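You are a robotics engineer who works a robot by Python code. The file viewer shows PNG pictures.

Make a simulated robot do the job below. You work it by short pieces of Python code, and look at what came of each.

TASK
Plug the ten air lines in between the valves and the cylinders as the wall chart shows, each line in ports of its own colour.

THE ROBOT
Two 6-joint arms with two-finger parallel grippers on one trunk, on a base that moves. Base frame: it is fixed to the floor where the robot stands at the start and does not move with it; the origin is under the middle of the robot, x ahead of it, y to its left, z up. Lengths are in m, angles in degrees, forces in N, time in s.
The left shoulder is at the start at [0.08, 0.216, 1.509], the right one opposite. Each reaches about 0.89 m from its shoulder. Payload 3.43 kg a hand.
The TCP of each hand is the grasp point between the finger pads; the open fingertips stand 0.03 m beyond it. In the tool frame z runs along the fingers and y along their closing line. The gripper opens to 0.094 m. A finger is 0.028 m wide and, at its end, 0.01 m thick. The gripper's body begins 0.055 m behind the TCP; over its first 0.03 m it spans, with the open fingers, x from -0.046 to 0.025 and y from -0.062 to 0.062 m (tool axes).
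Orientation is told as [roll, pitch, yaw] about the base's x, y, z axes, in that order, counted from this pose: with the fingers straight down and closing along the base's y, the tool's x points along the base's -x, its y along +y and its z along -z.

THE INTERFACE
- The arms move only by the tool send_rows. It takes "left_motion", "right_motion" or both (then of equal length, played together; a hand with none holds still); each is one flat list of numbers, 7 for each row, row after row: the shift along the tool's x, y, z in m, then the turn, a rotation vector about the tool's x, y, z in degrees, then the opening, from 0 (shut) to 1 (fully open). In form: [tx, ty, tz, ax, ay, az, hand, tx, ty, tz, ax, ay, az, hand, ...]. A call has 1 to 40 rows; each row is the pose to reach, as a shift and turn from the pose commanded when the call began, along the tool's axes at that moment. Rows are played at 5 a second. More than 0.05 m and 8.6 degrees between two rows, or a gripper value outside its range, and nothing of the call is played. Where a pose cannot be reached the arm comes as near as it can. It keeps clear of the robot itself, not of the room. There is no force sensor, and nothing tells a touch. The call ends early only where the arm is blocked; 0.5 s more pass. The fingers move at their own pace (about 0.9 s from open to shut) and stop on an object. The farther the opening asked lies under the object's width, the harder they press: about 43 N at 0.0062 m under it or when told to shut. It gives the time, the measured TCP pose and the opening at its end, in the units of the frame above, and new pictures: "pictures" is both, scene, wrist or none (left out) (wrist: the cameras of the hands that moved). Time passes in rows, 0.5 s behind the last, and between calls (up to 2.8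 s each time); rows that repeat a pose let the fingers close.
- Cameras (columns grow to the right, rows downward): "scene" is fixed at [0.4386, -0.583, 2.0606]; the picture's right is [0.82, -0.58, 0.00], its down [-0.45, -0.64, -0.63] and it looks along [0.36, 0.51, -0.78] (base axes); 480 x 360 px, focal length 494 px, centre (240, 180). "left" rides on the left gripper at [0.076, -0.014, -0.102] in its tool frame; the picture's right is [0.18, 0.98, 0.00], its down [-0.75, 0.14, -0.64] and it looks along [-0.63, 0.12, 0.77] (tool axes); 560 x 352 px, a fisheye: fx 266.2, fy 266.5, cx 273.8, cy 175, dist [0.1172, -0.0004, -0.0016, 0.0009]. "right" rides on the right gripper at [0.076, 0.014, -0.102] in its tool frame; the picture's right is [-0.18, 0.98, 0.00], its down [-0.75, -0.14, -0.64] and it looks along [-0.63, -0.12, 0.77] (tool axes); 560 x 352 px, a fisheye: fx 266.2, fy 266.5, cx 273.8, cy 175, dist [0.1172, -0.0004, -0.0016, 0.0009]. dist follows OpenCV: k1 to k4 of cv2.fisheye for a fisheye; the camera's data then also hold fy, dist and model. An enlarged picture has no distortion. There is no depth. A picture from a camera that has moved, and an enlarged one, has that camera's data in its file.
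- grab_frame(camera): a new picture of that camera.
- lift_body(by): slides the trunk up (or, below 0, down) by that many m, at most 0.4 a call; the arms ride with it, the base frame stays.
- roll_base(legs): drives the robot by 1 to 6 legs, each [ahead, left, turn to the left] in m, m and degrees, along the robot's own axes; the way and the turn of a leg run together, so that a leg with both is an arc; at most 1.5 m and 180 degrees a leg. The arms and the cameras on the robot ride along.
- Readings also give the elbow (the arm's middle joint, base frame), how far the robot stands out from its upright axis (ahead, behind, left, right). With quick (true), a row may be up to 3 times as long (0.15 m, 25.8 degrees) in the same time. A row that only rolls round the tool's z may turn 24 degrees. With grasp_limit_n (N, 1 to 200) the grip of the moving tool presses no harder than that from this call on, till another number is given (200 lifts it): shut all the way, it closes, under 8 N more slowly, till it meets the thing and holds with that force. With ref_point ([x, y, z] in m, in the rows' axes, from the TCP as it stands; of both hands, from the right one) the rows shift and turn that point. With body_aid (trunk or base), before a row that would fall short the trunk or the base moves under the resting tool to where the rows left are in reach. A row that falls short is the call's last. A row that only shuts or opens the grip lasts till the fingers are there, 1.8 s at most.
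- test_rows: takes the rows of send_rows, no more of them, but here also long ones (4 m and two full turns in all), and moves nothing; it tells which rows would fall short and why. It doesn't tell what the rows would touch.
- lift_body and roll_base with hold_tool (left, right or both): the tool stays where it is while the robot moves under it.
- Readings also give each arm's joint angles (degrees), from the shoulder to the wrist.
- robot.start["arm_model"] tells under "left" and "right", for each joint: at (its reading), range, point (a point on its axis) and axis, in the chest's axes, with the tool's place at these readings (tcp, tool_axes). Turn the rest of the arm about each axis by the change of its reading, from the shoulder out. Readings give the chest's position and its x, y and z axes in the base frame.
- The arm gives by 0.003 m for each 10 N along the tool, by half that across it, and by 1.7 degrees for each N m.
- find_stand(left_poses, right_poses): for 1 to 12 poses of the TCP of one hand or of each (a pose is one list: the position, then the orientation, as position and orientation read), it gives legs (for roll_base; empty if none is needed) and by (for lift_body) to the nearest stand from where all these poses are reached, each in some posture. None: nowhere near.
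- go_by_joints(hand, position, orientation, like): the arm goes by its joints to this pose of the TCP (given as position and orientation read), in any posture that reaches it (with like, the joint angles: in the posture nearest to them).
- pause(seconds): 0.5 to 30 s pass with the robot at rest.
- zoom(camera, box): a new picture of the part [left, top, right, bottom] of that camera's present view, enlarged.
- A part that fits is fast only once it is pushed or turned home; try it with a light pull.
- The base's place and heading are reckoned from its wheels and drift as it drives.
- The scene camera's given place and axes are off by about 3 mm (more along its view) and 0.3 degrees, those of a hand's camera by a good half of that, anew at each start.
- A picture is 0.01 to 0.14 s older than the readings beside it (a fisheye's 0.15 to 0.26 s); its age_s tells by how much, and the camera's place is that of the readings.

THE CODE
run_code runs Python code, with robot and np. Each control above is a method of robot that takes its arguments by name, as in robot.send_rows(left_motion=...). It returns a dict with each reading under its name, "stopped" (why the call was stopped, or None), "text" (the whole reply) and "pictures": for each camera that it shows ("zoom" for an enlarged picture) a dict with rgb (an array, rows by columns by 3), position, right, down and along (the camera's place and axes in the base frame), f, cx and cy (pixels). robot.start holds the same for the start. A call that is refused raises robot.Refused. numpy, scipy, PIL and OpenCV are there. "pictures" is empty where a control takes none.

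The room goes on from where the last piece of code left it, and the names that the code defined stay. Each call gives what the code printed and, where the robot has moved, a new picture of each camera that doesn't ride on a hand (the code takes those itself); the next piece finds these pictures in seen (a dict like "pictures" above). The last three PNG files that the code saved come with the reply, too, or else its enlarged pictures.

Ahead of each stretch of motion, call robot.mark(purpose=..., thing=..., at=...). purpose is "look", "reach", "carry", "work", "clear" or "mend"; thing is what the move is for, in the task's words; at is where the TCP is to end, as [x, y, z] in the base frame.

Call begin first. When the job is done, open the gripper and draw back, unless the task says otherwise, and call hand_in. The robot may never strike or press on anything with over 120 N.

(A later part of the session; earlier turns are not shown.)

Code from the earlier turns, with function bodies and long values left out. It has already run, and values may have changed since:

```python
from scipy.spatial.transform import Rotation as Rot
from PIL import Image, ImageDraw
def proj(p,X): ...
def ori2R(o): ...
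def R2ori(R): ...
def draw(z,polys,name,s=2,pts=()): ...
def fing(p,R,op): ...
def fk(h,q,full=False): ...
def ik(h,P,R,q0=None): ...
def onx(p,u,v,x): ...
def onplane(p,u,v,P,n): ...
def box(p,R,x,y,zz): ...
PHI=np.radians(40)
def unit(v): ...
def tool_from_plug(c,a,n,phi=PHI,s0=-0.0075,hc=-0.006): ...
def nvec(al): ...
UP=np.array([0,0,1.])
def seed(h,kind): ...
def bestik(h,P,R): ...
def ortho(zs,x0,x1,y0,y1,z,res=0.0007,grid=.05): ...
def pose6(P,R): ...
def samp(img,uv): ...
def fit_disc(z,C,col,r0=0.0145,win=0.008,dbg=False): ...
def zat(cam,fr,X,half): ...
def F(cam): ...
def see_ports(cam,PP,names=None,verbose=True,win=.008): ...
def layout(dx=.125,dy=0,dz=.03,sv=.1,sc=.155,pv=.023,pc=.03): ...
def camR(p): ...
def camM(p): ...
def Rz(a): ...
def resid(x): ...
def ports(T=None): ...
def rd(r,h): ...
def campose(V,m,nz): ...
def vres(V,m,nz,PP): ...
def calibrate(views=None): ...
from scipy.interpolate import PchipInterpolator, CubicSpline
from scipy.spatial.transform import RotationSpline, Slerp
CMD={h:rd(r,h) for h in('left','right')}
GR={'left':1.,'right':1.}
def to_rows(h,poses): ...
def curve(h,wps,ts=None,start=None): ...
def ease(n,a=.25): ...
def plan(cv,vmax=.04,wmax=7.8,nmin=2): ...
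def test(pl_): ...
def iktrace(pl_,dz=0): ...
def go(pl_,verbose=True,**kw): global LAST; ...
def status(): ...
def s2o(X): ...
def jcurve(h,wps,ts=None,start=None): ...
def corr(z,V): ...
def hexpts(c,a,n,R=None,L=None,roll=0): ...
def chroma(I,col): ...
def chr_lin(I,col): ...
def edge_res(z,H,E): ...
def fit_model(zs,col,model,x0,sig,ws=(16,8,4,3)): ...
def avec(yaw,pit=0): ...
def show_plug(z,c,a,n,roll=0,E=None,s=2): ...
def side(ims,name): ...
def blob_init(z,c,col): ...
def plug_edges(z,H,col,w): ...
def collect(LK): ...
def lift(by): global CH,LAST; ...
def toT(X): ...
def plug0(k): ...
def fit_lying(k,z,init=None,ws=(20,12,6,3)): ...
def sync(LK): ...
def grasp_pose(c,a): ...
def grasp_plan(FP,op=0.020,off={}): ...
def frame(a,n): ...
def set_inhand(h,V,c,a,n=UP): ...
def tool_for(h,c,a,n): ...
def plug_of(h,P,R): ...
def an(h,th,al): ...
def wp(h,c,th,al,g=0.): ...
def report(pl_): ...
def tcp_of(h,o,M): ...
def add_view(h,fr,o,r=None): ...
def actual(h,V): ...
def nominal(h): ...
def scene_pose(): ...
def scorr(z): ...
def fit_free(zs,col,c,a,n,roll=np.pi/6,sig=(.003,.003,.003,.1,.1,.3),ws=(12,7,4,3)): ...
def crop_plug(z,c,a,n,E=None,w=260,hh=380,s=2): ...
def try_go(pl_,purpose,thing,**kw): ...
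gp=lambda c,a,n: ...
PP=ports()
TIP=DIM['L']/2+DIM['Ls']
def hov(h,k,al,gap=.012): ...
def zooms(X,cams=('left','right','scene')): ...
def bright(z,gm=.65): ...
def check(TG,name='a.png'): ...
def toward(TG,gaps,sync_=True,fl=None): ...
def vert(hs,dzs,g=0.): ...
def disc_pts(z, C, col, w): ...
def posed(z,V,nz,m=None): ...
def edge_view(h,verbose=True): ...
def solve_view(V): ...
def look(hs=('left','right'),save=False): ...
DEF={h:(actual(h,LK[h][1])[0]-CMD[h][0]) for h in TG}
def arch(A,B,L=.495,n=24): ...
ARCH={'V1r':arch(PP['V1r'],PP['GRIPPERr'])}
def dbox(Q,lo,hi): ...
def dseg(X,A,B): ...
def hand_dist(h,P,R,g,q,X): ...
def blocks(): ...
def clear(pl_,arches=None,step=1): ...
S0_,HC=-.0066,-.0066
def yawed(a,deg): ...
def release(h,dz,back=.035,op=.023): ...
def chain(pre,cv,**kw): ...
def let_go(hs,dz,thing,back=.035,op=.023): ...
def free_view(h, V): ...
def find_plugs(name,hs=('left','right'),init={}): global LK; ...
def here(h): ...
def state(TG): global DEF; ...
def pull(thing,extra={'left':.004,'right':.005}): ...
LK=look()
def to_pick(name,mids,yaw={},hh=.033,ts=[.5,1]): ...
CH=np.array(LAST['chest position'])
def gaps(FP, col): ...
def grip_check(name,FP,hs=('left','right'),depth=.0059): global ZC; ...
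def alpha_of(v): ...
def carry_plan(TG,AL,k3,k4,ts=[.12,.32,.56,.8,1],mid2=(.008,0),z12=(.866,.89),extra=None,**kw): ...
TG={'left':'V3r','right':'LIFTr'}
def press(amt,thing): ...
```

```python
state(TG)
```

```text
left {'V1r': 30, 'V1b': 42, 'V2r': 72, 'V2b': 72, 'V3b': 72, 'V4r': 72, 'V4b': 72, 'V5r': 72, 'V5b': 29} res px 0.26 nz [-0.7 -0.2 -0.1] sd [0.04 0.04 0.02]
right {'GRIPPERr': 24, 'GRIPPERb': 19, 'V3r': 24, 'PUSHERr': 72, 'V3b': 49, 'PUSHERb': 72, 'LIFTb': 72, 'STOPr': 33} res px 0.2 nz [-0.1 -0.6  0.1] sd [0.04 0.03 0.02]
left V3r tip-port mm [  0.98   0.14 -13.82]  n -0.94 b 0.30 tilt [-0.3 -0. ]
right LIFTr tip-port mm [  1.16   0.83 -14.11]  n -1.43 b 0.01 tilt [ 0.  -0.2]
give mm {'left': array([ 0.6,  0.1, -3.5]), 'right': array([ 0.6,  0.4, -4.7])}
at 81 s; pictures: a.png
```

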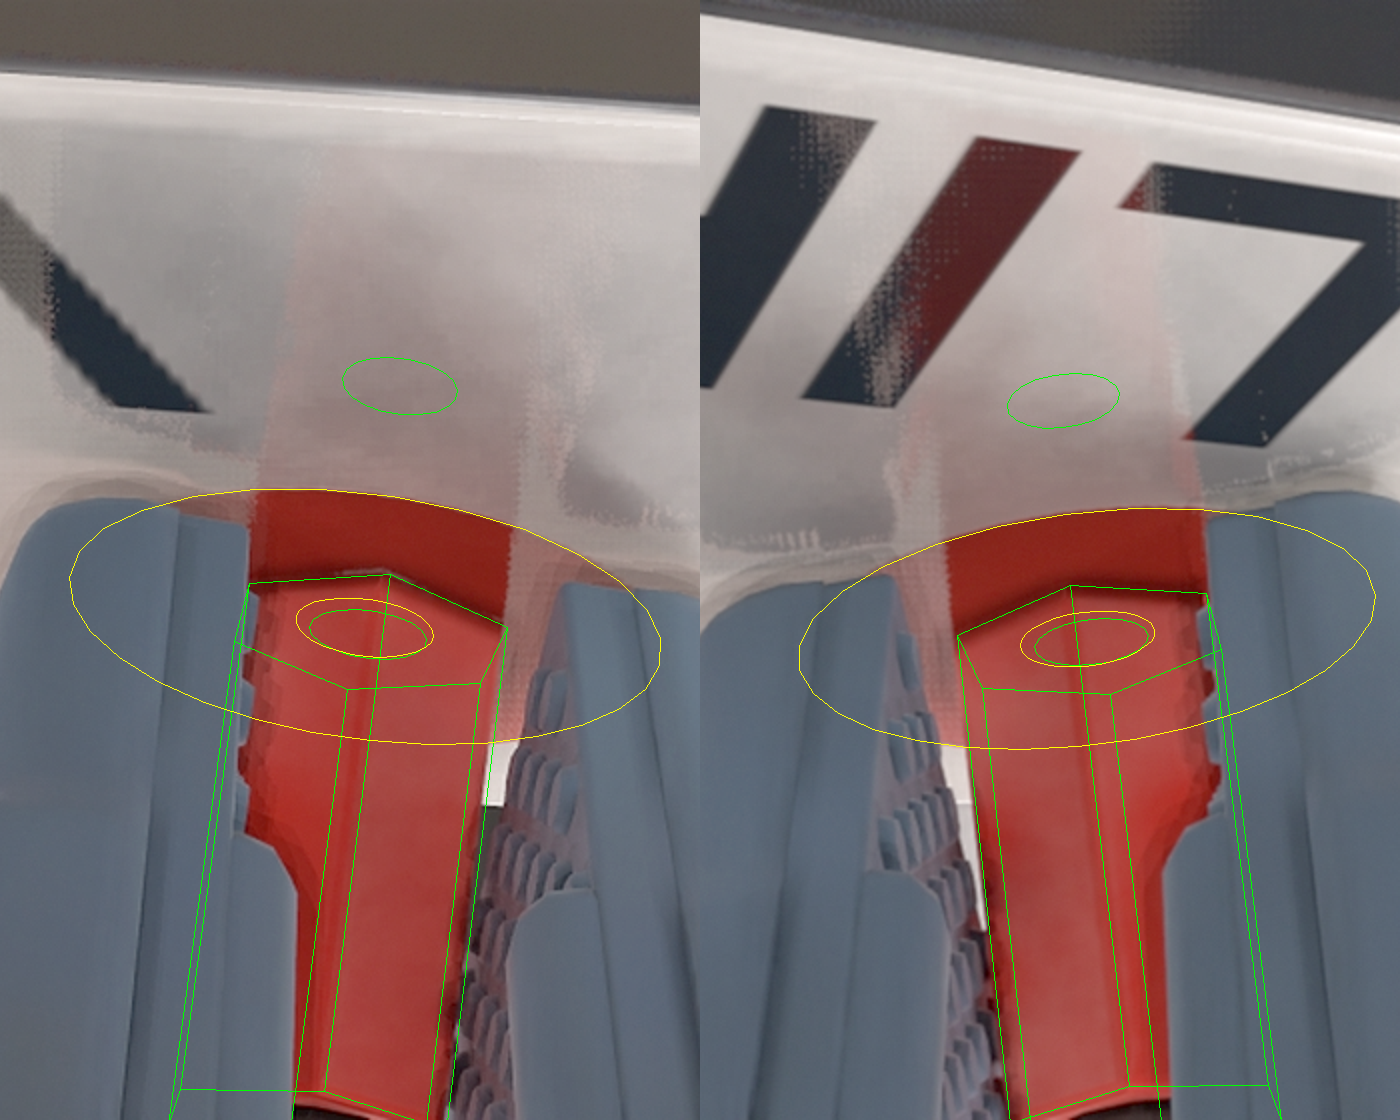

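```python
def poly(X):
    X=np.array(X,float);t=np.linspace(0,len(X)-1,100);return np.stack([np.interp(t,np.arange(len(X)),X[:,i]) for i in range(3)],1)
ARCH['V1b']=poly([PP['V1b'],PP['V1b']+UP*.06,(.995,.22,.965),(1.03,.195,.93),(1.06,.15,.87),(1.10,.13,.87),(1.135,.16,.94),(1.125,.19,1.02),PP['GRIPPERb']+UP*.08,PP['GRIPPERb']])
ARCH['V3r']=arch(PP['V3r'],PP['LIFTr']);S0_=-.0071
let_go(TG,{h:DEF[h][2] for h in TG},'red air line')
pl_=to_pick('b3',{'left':[((.87,.22,.925),52,50)],'right':[((.96,-.15,.955),52,-64)]});clear(pl_)
r=try_go(pl_,'reach','second blue air line (both plugs)')
```

```text
left limit [55, 55, 54, 53, 51, 46, 39, 34, 29, 24, 21, 18, 17, 17, 17, 17, 17, 18, 18, 19, 20, 21, 23, 24, 24, 25, 25] 
  lines  18fi 18fi 21fi 27fi . . . . . . . . . . . . . . . . . . . . . . .  
  blocks 28fi 29fi 29fi 30fi . . . . . . . . . . . . . . . . . . . . . . . 
right limit [58, 56, 54, 51, 46, 41, 36, 30, 25, 21, 18, 16, 15, 14, 14, 14, 14, 15, 15, 15, 15, 15, 16, 16, 16, 16, 16] 
  lines  19fi 19fi 21fi 25fi . . . . . . . . . . . . . . . . . . . . . . .  
  blocks 28fi 30fi . . . . . . . . . . . . . . . . . 29fi . . . . . . . 
left [0.8497 0.3668 0.9034] err mm [0.1 0.1 0.5] deg [-0.09 -0.2   0.47] open 0.023 [-9.1, 1.1, 0.0, 75.5, -48.4, -90.4, -71.7]
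right [ 0.8683 -0.1276  0.9031] err mm [0.5 2.1 0.2] deg [ 0.2  -0.06 -0.22] open 0.0236 [-29.6, 9.9, 0.0, 64.4, -43.5, -99.2, -60.2]
chest [0.4372, 0.0493, 1.5066] t 88.3
at 88 s; pictures: scene
```

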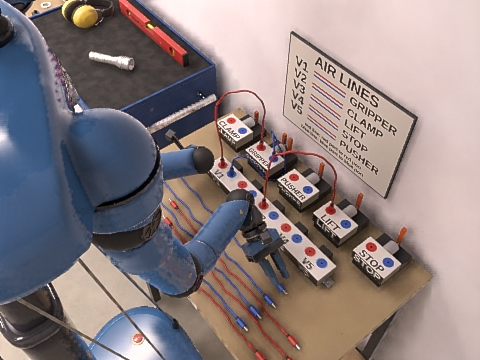

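```python
FP=find_plugs('b3')
```

```text
left {'CLAMPr': 22, 'CLAMPb': 34} res px 0.09 nz [0.7 0.4 0.4] sd [0.37 0.41 0.48]
right {'V4b': 22, 'V5r': 72, 'STOPr': 38, 'V5b': 72, 'STOPb': 72} res px 0.29 nz [-0.8  0.3  0.5] sd [0.09 0.08 0.18]
left actual-cmd [ 0.6 -1.6  1.9]
('b3', 'left') [0.8475 0.3847 0.8472] moved [-1.1 -2.3] yaw 90.5 roll 30.0 res 0.02 69
right actual-cmd [ 0.1  1.3 -0.1]
('b3', 'right') [ 0.8677 -0.1498  0.8472] moved [-1.   0.2] yaw -87.7 roll 30.0 res 0.04 68
at 88 s; pictures: a.png, b.png
```

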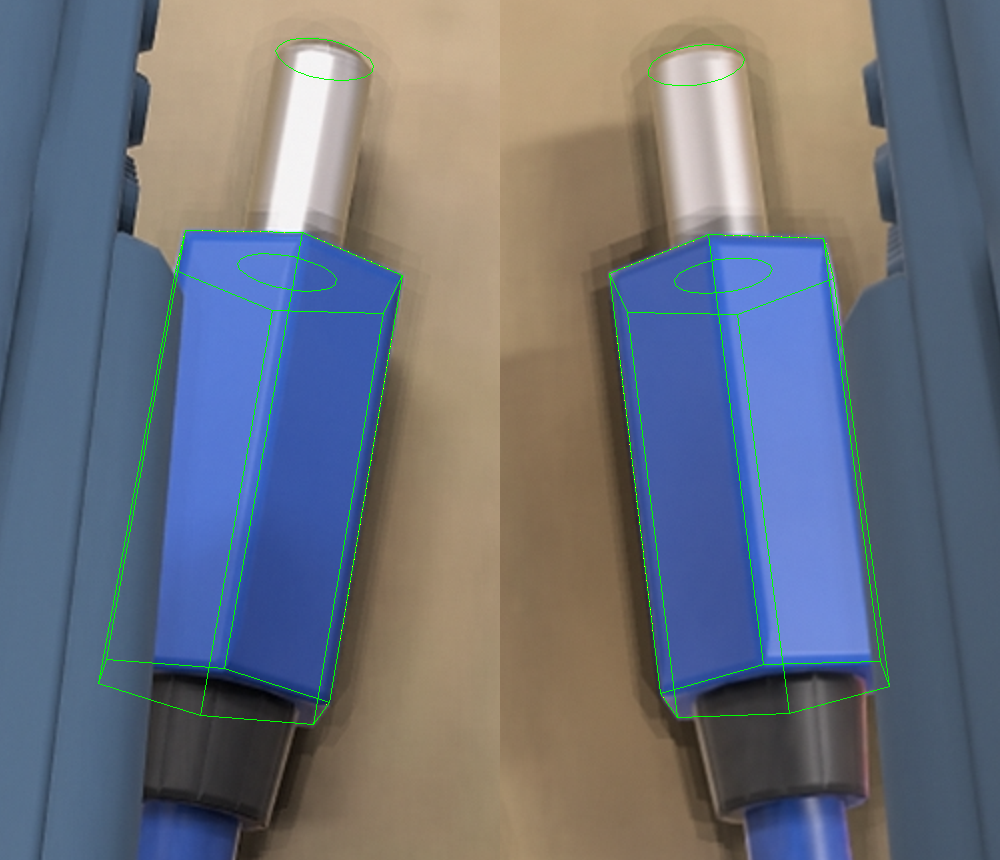

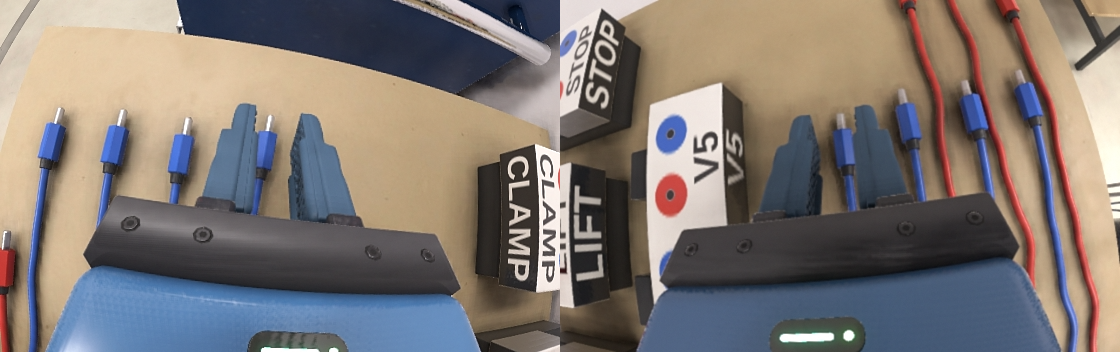

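```python
def free_view(h,V):
    if sum(len(e[0][0]) for e in V['E'].values())<135:
        P,R=tcp_of(h,V['o'],V['M']);V['fixed']=np.r_[(CMD[h][0]-P)*.65,Rot.from_matrix(CMD[h][1]@R.T).as_rotvec()*.3]
FP=find_plugs('b3');sync(LK)
r=try_go(grasp_plan(FP,op=GR['left']*.094),'reach','second blue air line (both plugs)')
Image.new('RGB',(8,8)).save('a.png');Image.new('RGB',(8,8)).save('b.png')
```

```text
left {'CLAMPr': 22, 'CLAMPb': 34} res px 0.08 nz [0.7 0.4 0.4] sd [0.38 0.42 0.48]
right {'V4b': 22, 'V5r': 72, 'STOPr': 38, 'V5b': 72, 'STOPb': 72} res px 0.29 nz [-0.7  0.3  0.5] sd [0.09 0.08 0.18]
left actual-cmd [-0.  -0.7  0.5]
('b3', 'left') [0.8468 0.3852 0.8472] moved [-1.8 -1.9] yaw 90.3 roll 29.0 res 0.05 70
right actual-cmd [ 0.1  1.3 -0.1]
('b3', 'right') [ 0.8677 -0.1498  0.8472] moved [-1.   0.2] yaw -87.7 roll 30.0 res 0.05 68
left [0.8472 0.3658 0.8703] err mm [0.3 1.  0.4] deg [0.2  0.   0.09] open 0.0135 [-9.8, 2.1, 0.0, 67.6, -49.4, -84.6, -68.0]
right [ 0.8666 -0.1275  0.8702] err mm [-0.3  2.   0.3] deg [-0.5  -0.02  0.03] open 0.0132 [-29.8, 13.4, 0.0, 52.8, -43.3, -93.9, -54.4]
chest [0.4368, 0.049, 1.5074] t 90.5
at 91 s; pictures: scene, a.png, b.png
```

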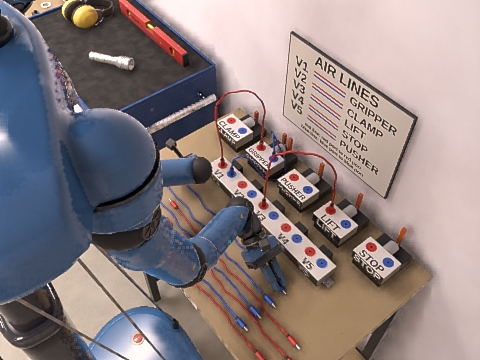

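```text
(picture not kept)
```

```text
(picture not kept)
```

```python
grip_check('b3',FP)
TG={'left':'V3b','right':'LIFTb'};AL={'left':0,'right':-34}
pl_=carry_plan(TG,AL,{'left':((.855,.23,.92),70,72),'right':((.935,-.17,.935),70,-86)},{'left':((.915,.09,.935),88,32),'right':((1.055,-.165,.965),88,-56)},mid2=(.003,-.025),ts=[.11,.3,.55,.79,1])
clear(pl_);report(pl_);test(pl_)
```

```text
left {} res px None nz [0. 0. 0.] sd None
right {'V4b': 72, 'V5r': 72, 'V5b': 72} res px 0.36 nz [-0.3 -1.8  1.1] sd [0.07 0.19 0.19]
left actual-cmd [ 0.4 -0.4  0.4] z 0.8703 reading z 0.8703
('b3', 'left') [0.8467 0.3841 0.8469] moved [-0.5 -0.1] yaw 90.5 roll 29.0 res 0.07 56
left in hand [-5.3 -0.5 30.2] axis [ 0.6411 -0.001   0.7675]
   s0 -6.5 depth 5.9
right actual-cmd [-0.6  0.2  0.7] z 0.8707 reading z 0.8702
('b3', 'right') [ 0.867  -0.1498  0.8474] moved [-0.  -0.5] yaw -87.7 roll 28.0 res 0.14 66
right in hand [-5.   0.  30.7] axis [ 0.6336 -0.0016  0.7736]
   s0 -7.1 depth 5.8
left limit [31, 31, 31, 31, 31, 31, 31, 30, 29, 28, 26, 24, 23, 23, 23, 23, 23, 23, 23, 24, 25, 29, 36, 44, 44, 44, 45, 45, 48, 51, 54, 58, 60, 59, 59, 59, 58, 58] 
  lines  . . . . . . . . . . . . . . . . . . . . . . . . . . . . . . . 28fi 22fi 21fi 22fi 25fi 26fi 27fi  
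  blocks . . . . . . . . . . . . . . . . . . . . . . . . . . . . . . 27fi 20fi 19fi 19fi 20fi 21fi 22fi 22fi 
right limit [21, 21, 21, 21, 21, 21, 21, 21, 21, 21, 21, 21, 21, 21, 21, 20, 18, 17, 16, 16, 16, 17, 19, 22, 26, 29, 33, 36, 39, 43, 46, 49, 51, 53, 54, 56, 56, 57] 
  lines  . . . . . . . . . . . . . . . . . . . . . . . . . . . . . . . . . . . . . .  
  blocks . . . . . . . . . . . . . . . . . . . . . . . . . . . . . . . 30fi 28fi 26fi 24fi 24fi 23fi 23fi 
0 [0.846 0.385 0.847] [ 0.868 -0.15   0.847] sep 0.535 tilt [0, 1] wrists 0.18
2 [0.845 0.385 0.849] [ 0.868 -0.149  0.849] sep 0.534 tilt [3, 3] wrists 0.20
4 [0.843 0.385 0.854] [ 0.868 -0.147  0.854] sep 0.533 tilt [8, 8] wrists 0.22
6 [0.844 0.382 0.863] [ 0.868 -0.146  0.863] sep 0.529 tilt [15, 15] wrists 0.26
8 [0.85  0.375 0.871] [ 0.867 -0.146  0.871] sep 0.521 tilt [24, 24] wrists 0.32
10 [0.846 0.363 0.879] [ 0.869 -0.148  0.883] sep 0.512 tilt [34, 34] wrists 0.39
12 [0.848 0.341 0.888] [ 0.87  -0.152  0.89 ] sep 0.493 tilt [44, 44] wrists 0.45
14 [0.861 0.306 0.9  ] [ 0.875 -0.155  0.893] sep 0.462 tilt [52, 52] wrists 0.48
16 [0.864 0.269 0.912] [ 0.895 -0.163  0.906] sep 0.432 tilt [61, 59] wrists 0.52
18 [0.86  0.24  0.921] [ 0.919 -0.17   0.924] sep 0.414 tilt [68, 66] wrists 0.56
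20 [0.855 0.227 0.918] [ 0.942 -0.168  0.939] sep 0.405 tilt [70, 72] wrists 0.58
22 [0.88  0.197 0.914] [ 0.978 -0.162  0.952] sep 0.374 tilt [72, 78] wrists 0.56
24 [0.911 0.145 0.924] [ 1.02  -0.16   0.964] sep 0.326 tilt [80, 84] wrists 0.53
26 [0.917 0.094 0.935] [ 1.052 -0.164  0.966] sep 0.293 tilt [88, 88] wrists 0.50
28 [0.915 0.07  0.925] [ 1.072 -0.164  0.957] sep 0.284 tilt [85, 88] wrists 0.46
30 [0.933 0.054 0.911] [ 1.09  -0.153  0.95 ] sep 0.263 tilt [85, 88] wrists 0.41
32 [0.955 0.042 0.906] [ 1.103 -0.14   0.945] sep 0.238 tilt [86, 89] wrists 0.35
34 [0.972 0.034 0.908] [ 1.111 -0.131  0.943] sep 0.218 tilt [88, 89] wrists 0.32
36 [0.981 0.03  0.911] [ 1.116 -0.126  0.941] sep 0.208 tilt [90, 90] wrists 0.30
every row is in reach
at 91 s; pictures: scene, a.png, b.png
```

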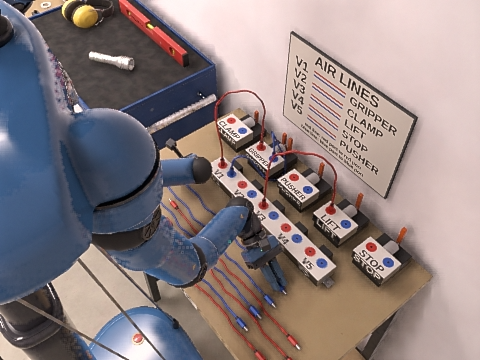

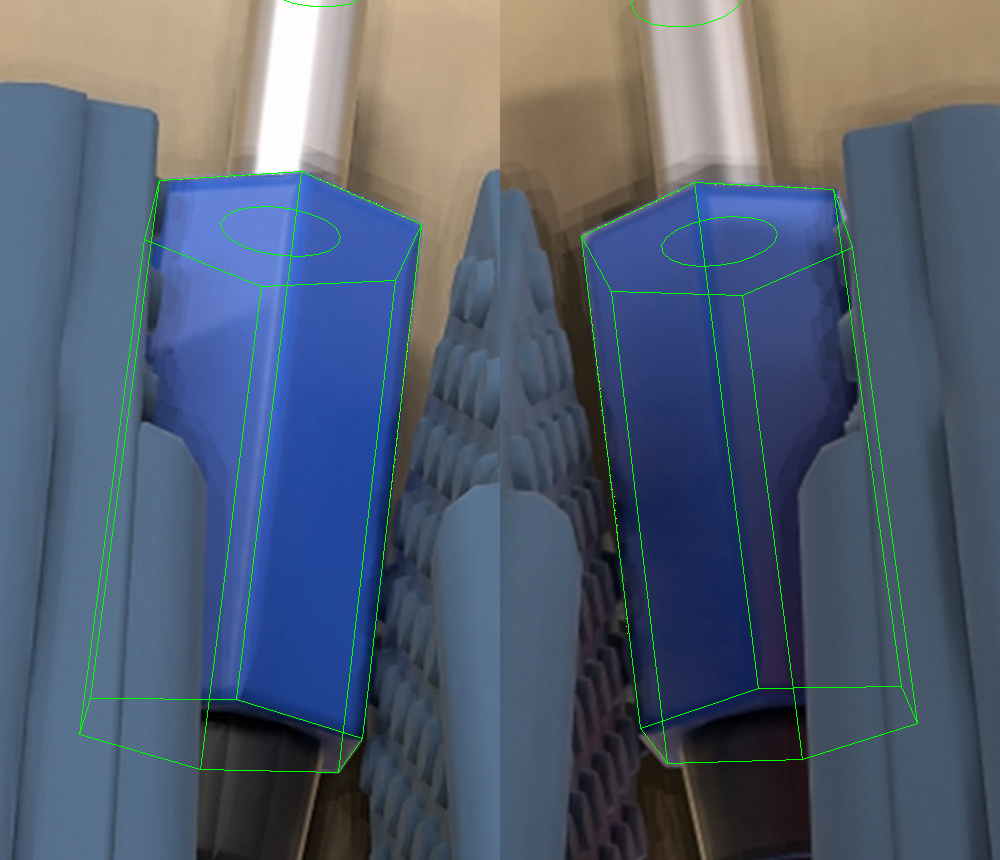

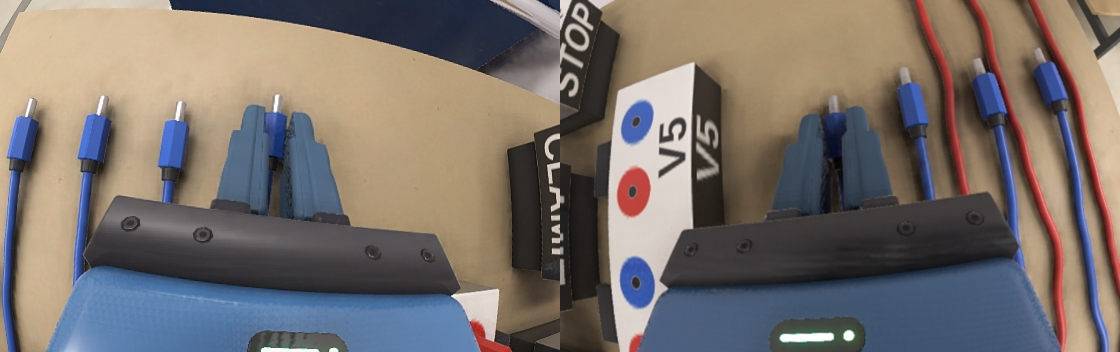

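```python
def pcurve(h,knots,ts,holding=True,g=None):
    # knots: (plug centre, tilt, azimuth); starts from the present command
    P_,R_=CMD[h];g=GR[h] if g is None else g
    if holding: c0,a0,n0=plug_of(h,P_,R_);mk=lambda c,t,al:tool_for(h,c,*an(h,t,al))
    else:
        mk=lambda c,t,al:tool_from_plug(c,*an(h,t,al),s0=S0_,hc=HC)
        a0=R_@[np.sin(PHI),0,np.cos(PHI)];n0=R_@[np.cos(PHI),0,-np.sin(PHI)];c0=P_-tool_from_plug(np.zeros(3),a0,n0,s0=S0_,hc=HC)[0]
    t0=np.degrees(np.arctan2(-a0[2],n0[2]));o=a0*np.cos(np.radians(t0))+n0*np.sin(np.radians(t0))
    K=np.array([np.r_[c0,t0,alpha_of(o)]]+[np.r_[k[0],k[1],k[2]] for k in knots]);f=PchipInterpolator(np.r_[0,ts],K)
    p0,r0=mk(K[0,:3],*K[0,3:]);dp=P_-p0;dr=Rot.from_matrix(R_@r0.T).as_rotvec()
    def F_(s):
        k=f(s);P,R=mk(k[:3],k[3],k[4]);w=max(0,1-s/.3)
        return P+dp*w,Rot.from_rotvec(dr*w).as_matrix()@R,g
    return F_
def carry_plan(TG,AL,ks,ts,mid2=(.008,0),z12=(.866,.89),vmax=.042,wmax=8):
    L,R=here('left'),here('right');mid=(L+R)/2;e=unit(L-R);S_=np.linalg.norm(L-R);W={'left':[],'right':[]};PP=ports()
    a0={h:alpha_of(plug_of(h,*CMD[h])[1]) for h in W}
    for th,ds,z,dm in((18,.009,z12[0],(0,0)),(45,.046,z12[1],mid2)):
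        for h,s in(('left',1),('right',-1)):
            c=mid+np.r_[dm,0]+s*e*(S_-ds)/2;c[2]=z;W[h].append((c,th,a0[h]))
    for h in W:
        W[h]+=ks[h];W[h].append((PP[TG[h]]+UP*(TIP+.008)-nvec(AL[h])*.001,90,AL[h]))
    return plan({h:pcurve(h,W[h],ts) for h in W},vmax=vmax,wmax=wmax)
pl_=carry_plan(TG,AL,{'left':[((.862,.235,.917),70,72),((.92,.09,.93),88,32)],'right':[((.935,-.17,.932),70,-86),((1.055,-.165,.962),88,-56)]},mid2=(.003,-.02),ts=[.11,.3,.55,.79,1])
clear(pl_);report(pl_)
r=try_go(pl_,'carry','blue air line to V3 and LIFT')
```

```text
left limit [31, 31, 31, 31, 31, 31, 30, 29, 28, 26, 24, 23, 21, 20, 19, 19, 21, 23, 27, 32, 39, 43, 44, 45, 47, 50, 54, 57, 61, 60, 59, 59, 58, 58] 
  lines  . . . . . . . . . . . . . . . . . . . . . . . . . . 22fi 18fi 18fi 21fi 24fi 25fi 27fi 27fi  
  blocks . . . . . . . . . . . . . . . . . . . . . . . . . . . . . 28fi 26fi 24fi 23fi 22fi 
right limit [21, 21, 21, 21, 21, 21, 21, 22, 22, 22, 22, 21, 20, 19, 18, 17, 17, 16, 16, 18, 20, 24, 28, 33, 36, 40, 44, 47, 50, 52, 54, 56, 56, 57] 
  lines  . . . . . . . . . . . . . . . . . . . . . . . . . . . . . . . . . .  
  blocks . . . . . . . . . . . . . . . . . . . . . . . . . . . . . . 27fi 25fi 24fi 23fi 
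0 [0.846 0.385 0.847] [ 0.868 -0.15   0.847] sep 0.535 tilt [1, 1] wrists 0.18
2 [0.846 0.384 0.85 ] [ 0.868 -0.149  0.85 ] sep 0.533 tilt [4, 4] wrists 0.20
4 [0.846 0.383 0.857] [ 0.868 -0.147  0.857] sep 0.530 tilt [10, 10] wrists 0.23
6 [0.847 0.38  0.866] [ 0.868 -0.145  0.866] sep 0.526 tilt [18, 18] wrists 0.29
8 [0.847 0.37  0.876] [ 0.868 -0.146  0.876] sep 0.516 tilt [30, 29] wrists 0.36
10 [0.849 0.351 0.886] [ 0.869 -0.146  0.885] sep 0.498 tilt [41, 41] wrists 0.43
12 [0.851 0.328 0.895] [ 0.873 -0.149  0.897] sep 0.478 tilt [50, 50] wrists 0.48
14 [0.854 0.297 0.905] [ 0.891 -0.158  0.91 ] sep 0.457 tilt [58, 58] wrists 0.53
16 [0.858 0.26  0.913] [ 0.917 -0.168  0.924] sep 0.432 tilt [66, 66] wrists 0.56
18 [0.865 0.219 0.919] [ 0.946 -0.17   0.936] sep 0.398 tilt [73, 73] wrists 0.58
20 [0.882 0.168 0.925] [ 0.987 -0.169  0.949] sep 0.354 tilt [80, 80] wrists 0.57
22 [0.904 0.117 0.929] [ 1.03  -0.167  0.959] sep 0.312 tilt [86, 86] wrists 0.53
24 [0.926 0.081 0.93 ] [ 1.064 -0.164  0.962] sep 0.282 tilt [88, 88] wrists 0.47
26 [0.948 0.056 0.925] [ 1.088 -0.153  0.958] sep 0.253 tilt [89, 89] wrists 0.41
28 [0.965 0.041 0.92 ] [ 1.104 -0.14   0.951] sep 0.230 tilt [90, 90] wrists 0.35
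30 [0.977 0.033 0.914] [ 1.113 -0.13   0.945] sep 0.215 tilt [90, 90] wrists 0.31
32 [0.983 0.03  0.912] [ 1.116 -0.125  0.942] sep 0.207 tilt [90, 90] wrists 0.30
left [0.9602 0.0301 0.9298] err mm [-0.   1.  -1.3] deg [ 0.16  0.18 -0.05] open 0.0135 [-38.0, 7.2, 0.0, 77.9, -30.2, -57.0, 51.2]
right [ 1.0987 -0.1375  0.9621] err mm [0.3 1.3 0.2] deg [-0.08 -0.17  0.16] open 0.0132 [6.0, 21.5, 0.0, 63.9, 30.8, -58.6, -53.6]
chest [0.437, 0.049, 1.506] t 97.8
at 98 s; pictures: scene
```

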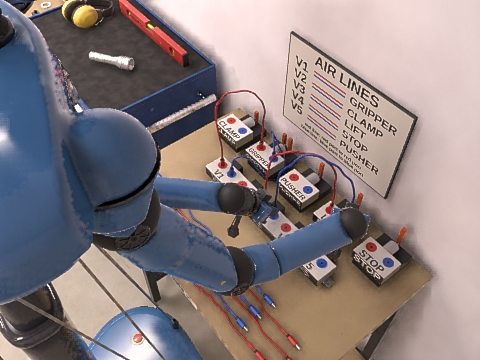

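```python
state(TG);side([Image.fromarray(LK[h][0]['rgb']) for h in LK],'b.png')
```

```text
left {'V1r': 60, 'V1b': 39, 'V2r': 72, 'GRIPPERr': 20, 'V2b': 72, 'GRIPPERb': 15, 'V3r': 59, 'V3b': 67, 'V4r': 72, 'LIFTr': 59, 'V4b': 72, 'V5r': 72, 'V5b': 51} res px 0.38 nz [-1.5  0.6 -0.2] sd [0.03 0.03 0.02]
right {'GRIPPERb': 31, 'V3r': 37, 'PUSHERr': 72, 'V3b': 72, 'PUSHERb': 72, 'LIFTr': 59, 'LIFTb': 71, 'STOPr': 72, 'STOPb': 38} res px 0.27 nz [-0.2  1.   0.3] sd [0.04 0.02 0.02]
left V3b tip-port mm [-0.54 -0.25  7.62]  n 0.56 b -0.22 tilt [-0.1  0.2]
right LIFTb tip-port mm [1.38 1.05 8.18]  n -1.73 b -0.00 tilt [ 0.1 -0.2]
give mm {'left': array([-1.5, -0.4, -0.3]), 'right': array([0.6, 0.5, 0.2])}
at 98 s; pictures: a.png, b.png
```

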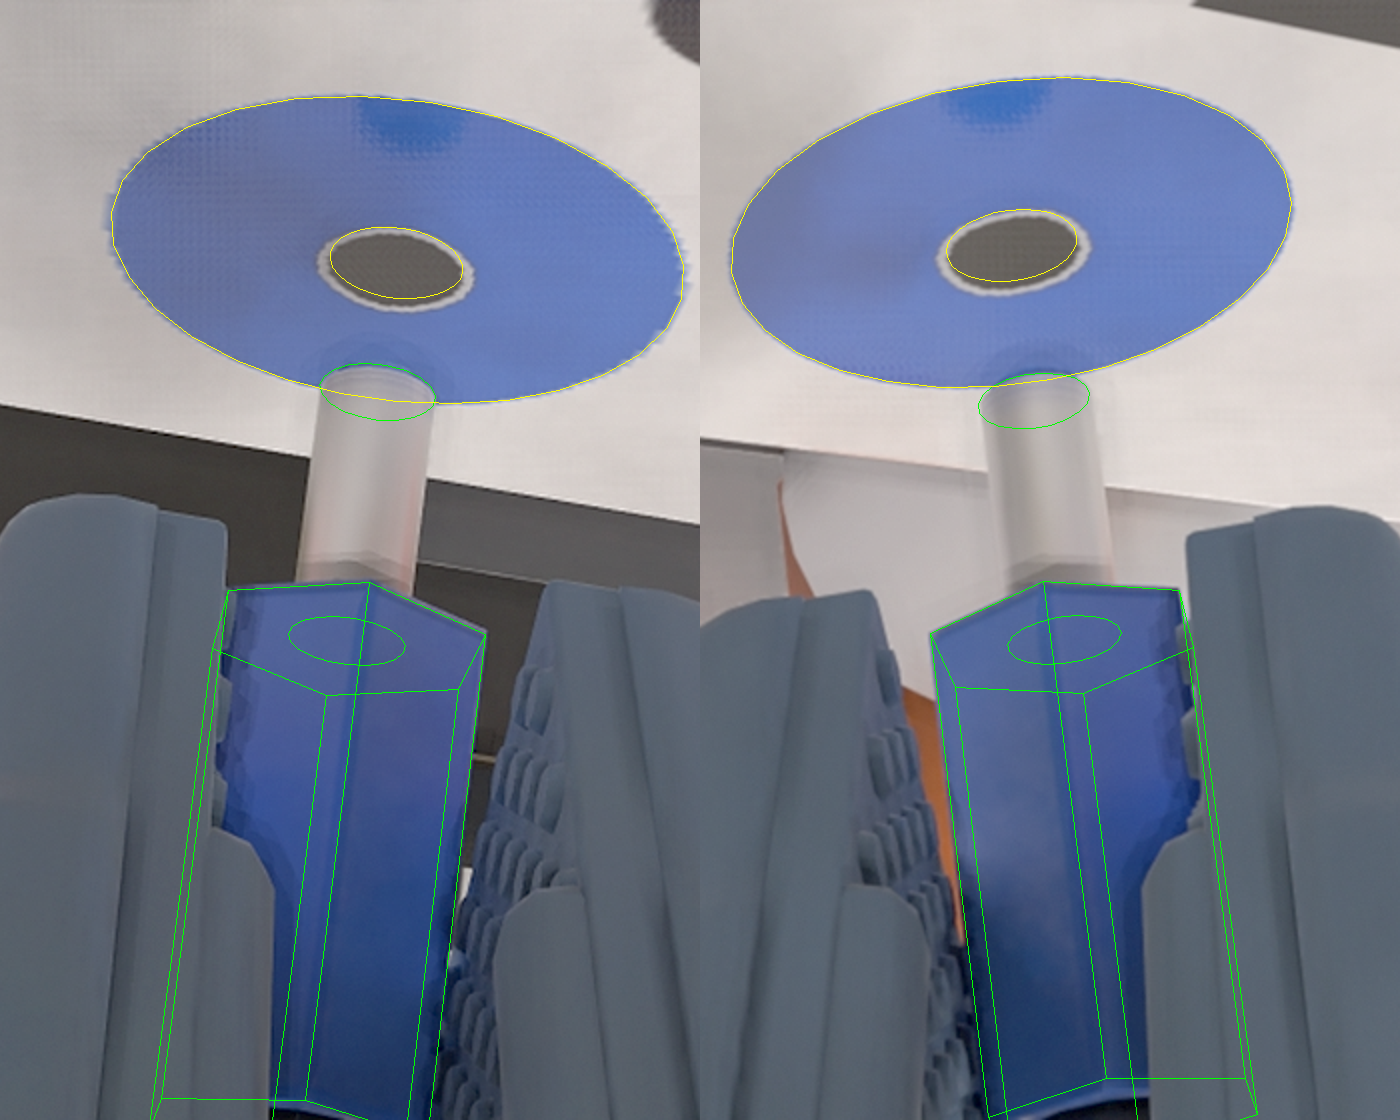

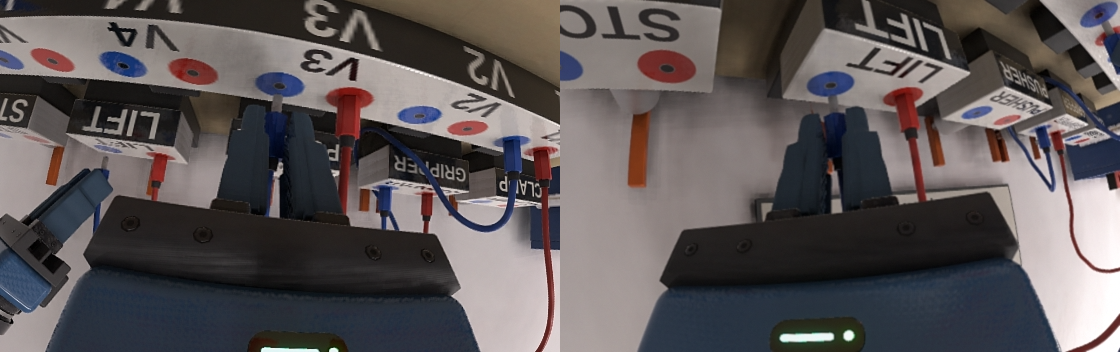

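```python
c,a,n=plug_of('right',*actual('right',LK['right'][1]));z=zooms(c+a*.02,('left',))[0]
im=show_plug(z,c,a,n,np.pi/6,s=4);u,v=proj(z,c+a*.02)*4;im.crop((u-350,v-400,u+350,v+400)).save('a.png')
print('px per mm along n',(proj(z,c+a*TIP+n*.001)-proj(z,c+a*TIP))*4)
```

```text
px per mm along n [-19.1049  -5.117 ]
at 98 s; pictures: a.png
```

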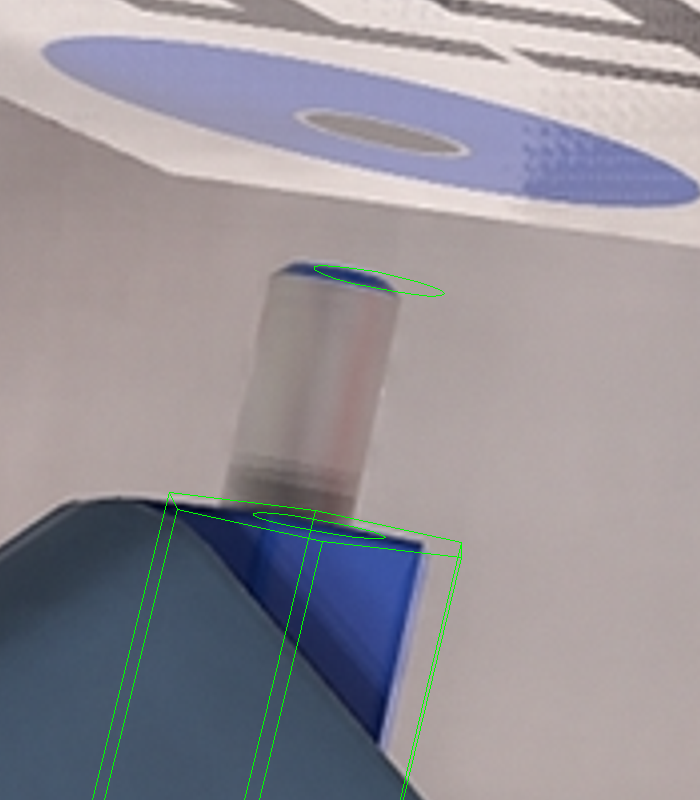

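```python
def toward(TG,gaps,fl=None,nb={'left':-.0009,'right':-.0016}):
    sync({h:LK[h] for h in TG});PP=ports();out={}
    for h,k in TG.items():
        P_,R_=CMD[h];c0,a0,n0=plug_of(h,P_,R_);nh=unit([n0[0],n0[1],0]);ps=[]
        for i,g in enumerate(gaps):
            P,R=tool_for(h,PP[k]+UP*(TIP+g)+nh*nb[h],-UP,nh);f=1 if fl is None or i>=len(fl) else fl[i]
            Pq=P_+(P-P_)*f;Pq[2]=P[2];ps.append((Pq,Slerp([0,1],Rot.from_matrix([R_,R]))(f).as_matrix(),0.))
        out[h]=ps
    return out
r=try_go(toward(TG,[.0055,.003,.0005,-.002,-.004],fl=[.8],nb={'left':-.0009,'right':-.002}),'work','blue air line into V3 and LIFT')
```

```text
left [0.9608 0.0304 0.9187] err mm [ 0.7  1.2 -0.4] deg [-0.12 -0.34  0.08] open 0.0135 [-37.8, 7.5, 0.0, 75.3, -31.1, -54.6, 52.8]
right [ 1.0994 -0.1361  0.9506] err mm [0.1 2.2 0.7] deg [-0.08 -0.42 -0.02] open 0.0132 [5.9, 22.0, 0.0, 60.9, 31.6, -56.3, -55.2]
chest [0.4365, 0.049, 1.5061] t 99.1
at 99 s; pictures: scene
```

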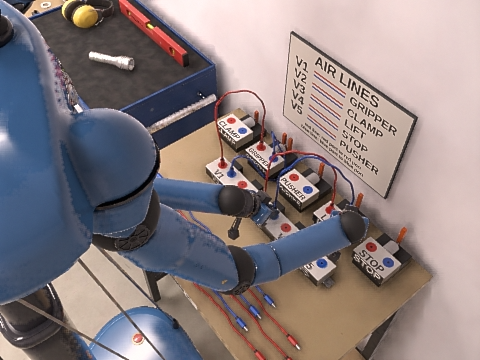

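```python
state(TG)
```

```text
left {'V1r': 59, 'V1b': 43, 'V2r': 72, 'V2b': 72, 'GRIPPERb': 16, 'V3r': 59, 'V3b': 65, 'V4r': 72, 'LIFTr': 54, 'V4b': 72, 'V5r': 72, 'V5b': 42} res px 0.37 nz [-1.3  0.8  0.1] sd [0.03 0.03 0.02]
right {'GRIPPERb': 32, 'V3r': 17, 'PUSHERr': 72, 'V3b': 44, 'PUSHERb': 72, 'V4r': 55, 'LIFTr': 59, 'LIFTb': 67, 'STOPr': 72, 'STOPb': 33} res px 0.33 nz [ 0.2 -0.6 -0.1] sd [0.04 0.03 0.02]
left V3b tip-port mm [ 1.24  0.13 -2.84]  n -1.25 b 0.06 tilt [ 0.3 -0.1]
right LIFTb tip-port mm [ 1.82  1.19 -2.55]  n -2.17 b -0.15 tilt [ 0.4 -0.2]
give mm {'left': array([0.1, 0.2, 1. ]), 'right': array([-0.1,  0.1,  1.4])}
at 99 s; pictures: a.png
```

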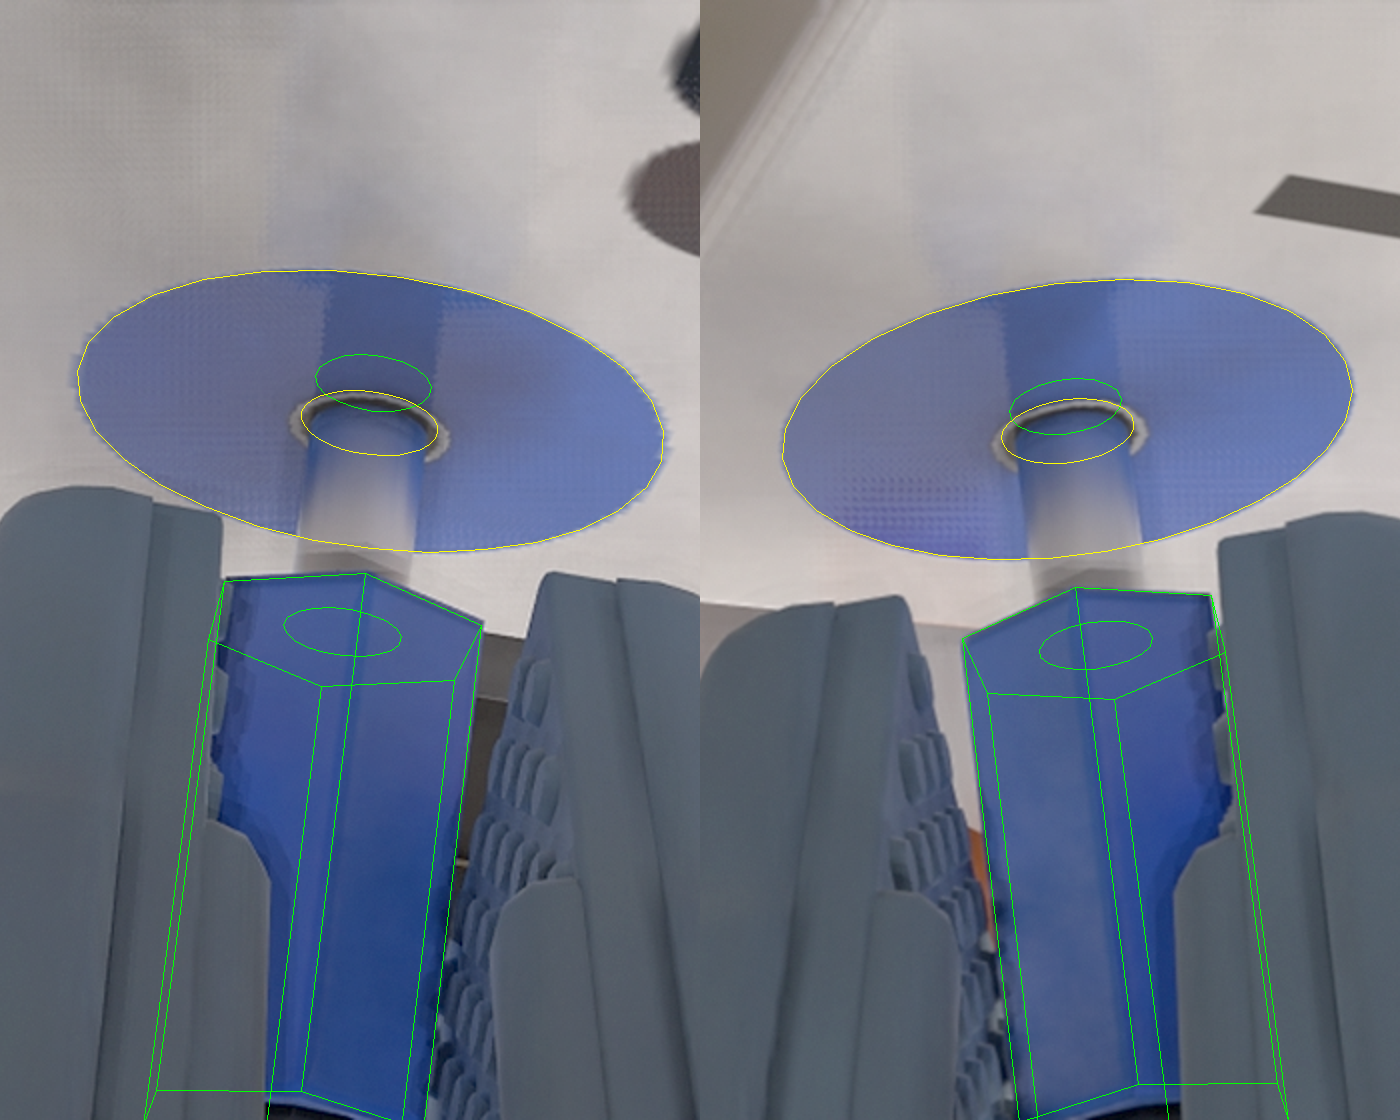

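```python
r=press({'left':.018,'right':.020},'blue air line into V3 and LIFT')
```

```text
left [0.9607 0.0304 0.9078] err mm [0.5 1.1 6.7] deg [-0.13 -1.54 -0.09] open 0.0135 [-38.0, 8.1, 0.0, 71.8, -33.4, -51.5, 55.5]
right [ 1.0988 -0.1373  0.9386] err mm [-0.4  0.9  8.7] deg [ 0.29 -1.14 -0.05] open 0.0132 [6.1, 22.9, 0.0, 56.6, 33.7, -53.0, -58.0]
chest [0.4331, 0.0493, 1.5069] t 100.6
at 101 s; pictures: scene
```

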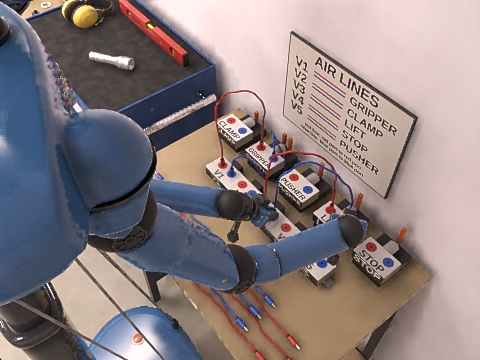

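```python
state(TG)
```

```text
left {'V1r': 55, 'V1b': 52, 'V2r': 72, 'V2b': 72, 'V3r': 59, 'V4r': 72, 'V4b': 72, 'V5r': 72, 'V5b': 35} res px 0.24 nz [-0.6  1.   0.6] sd [0.04 0.04 0.02]
right {'GRIPPERb': 30, 'V3r': 18, 'PUSHERr': 72, 'V3b': 25, 'PUSHERb': 45, 'V4r': 64, 'LIFTr': 60, 'STOPr': 72} res px 0.23 nz [0.6 0.6 0.1] sd [0.05 0.03 0.02]
left V3b tip-port mm [  1.2    0.06 -13.64]  n -1.21 b 0.00 tilt [ 1.3 -0.1]
right LIFTb tip-port mm [  2.03   1.18 -14.3 ]  n -2.33 b -0.29 tilt [1.3 0.1]
give mm {'left': array([-0.8,  0. ,  7.8]), 'right': array([-0.6, -0.2,  9.2])}
at 101 s; pictures: a.png
```

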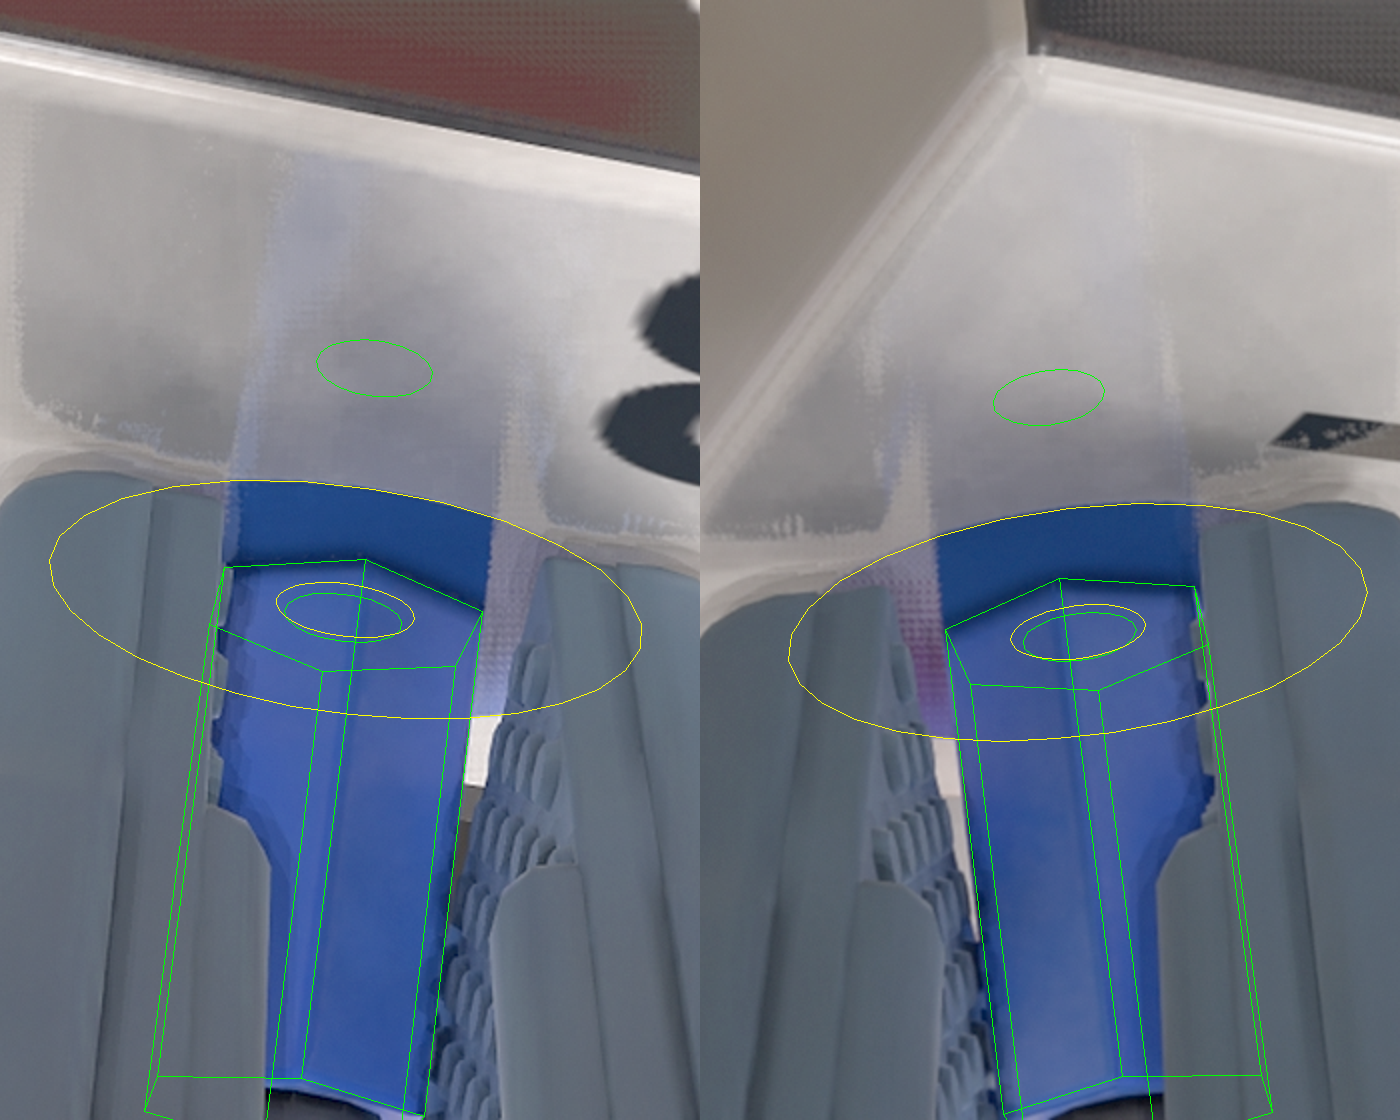

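```python
r=pull('blue air line')
```

```text
left [0.9611 0.0302 0.9101] err mm [ 0.9  0.9 -2.8] deg [-0.21  0.06 -0.08] open 0.0135 [-37.7, 7.7, 0.0, 73.6, -31.3, -53.2, 53.4]
right [ 1.099  -0.1356  0.94  ] err mm [-0.2  2.6 -4.2] deg [-0.08 -0.04 -0.23] open 0.0132 [5.8, 22.4, 0.0, 58.7, 32.0, -54.9, -55.9]
chest [0.439, 0.048, 1.5065] t 101.4
at 101 s; pictures: scene
```

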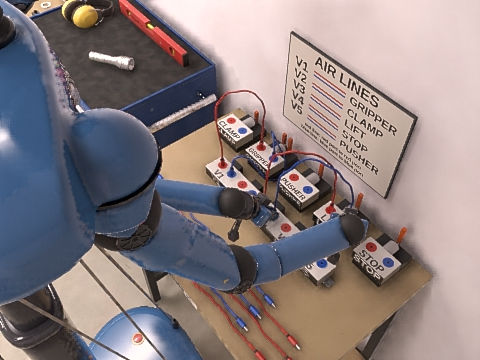

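```python
state(TG);ARCH['V3b']=arch(PP['V3b'],PP['LIFTb'])
for k in(('r1','left'),('r2','left')):
  for yw in(0,-4):
    c,a=plug0(k)
    print(k,yw,[round(ik('left',grasp_pose(c+UP*hh,yawed(a,yw))[0]-CH,grasp_pose(c,yawed(a,yw))[1],[-30,0,0,80,-42,-108,-57])[2],1) for hh in(0,.022,.03)])
```

```text
left {'V1r': 53, 'V1b': 52, 'V2r': 72, 'V2b': 72, 'V3r': 59, 'V4r': 72, 'V4b': 72, 'V5r': 72, 'V5b': 35} res px 0.3 nz [-0.9  0.6 -0.4] sd [0.04 0.04 0.02]
right {'GRIPPERb': 32, 'V3r': 17, 'PUSHERr': 72, 'V3b': 23, 'PUSHERb': 53, 'V4r': 71, 'LIFTr': 59, 'LIFTb': 13, 'STOPr': 72} res px 0.22 nz [ 0.5 -1.   0.3] sd [0.05 0.03 0.02]
left V3b tip-port mm [  1.07   0.07 -13.56]  n -1.07 b 0.01 tilt [ 0.2 -0.1]
right LIFTb tip-port mm [  1.82   1.14 -14.23]  n -2.14 b -0.20 tilt [ 0.1 -0.1]
give mm {'left': array([-0. ,  0. , -3.4]), 'right': array([ 0.2, -0.1, -4.5])}
('r1', 'left') 0 [np.float64(5.8), np.float64(2.0), np.float64(0.7)]
('r1', 'left') -4 [np.float64(6.9), np.float64(3.2), np.float64(1.9)]
('r2', 'left') 0 [np.float64(12.0), np.float64(8.4), np.float64(7.2)]
('r2', 'left') -4 [np.float64(13.4), np.float64(10.0), np.float64(8.8)]
at 101 s; pictures: a.png
```

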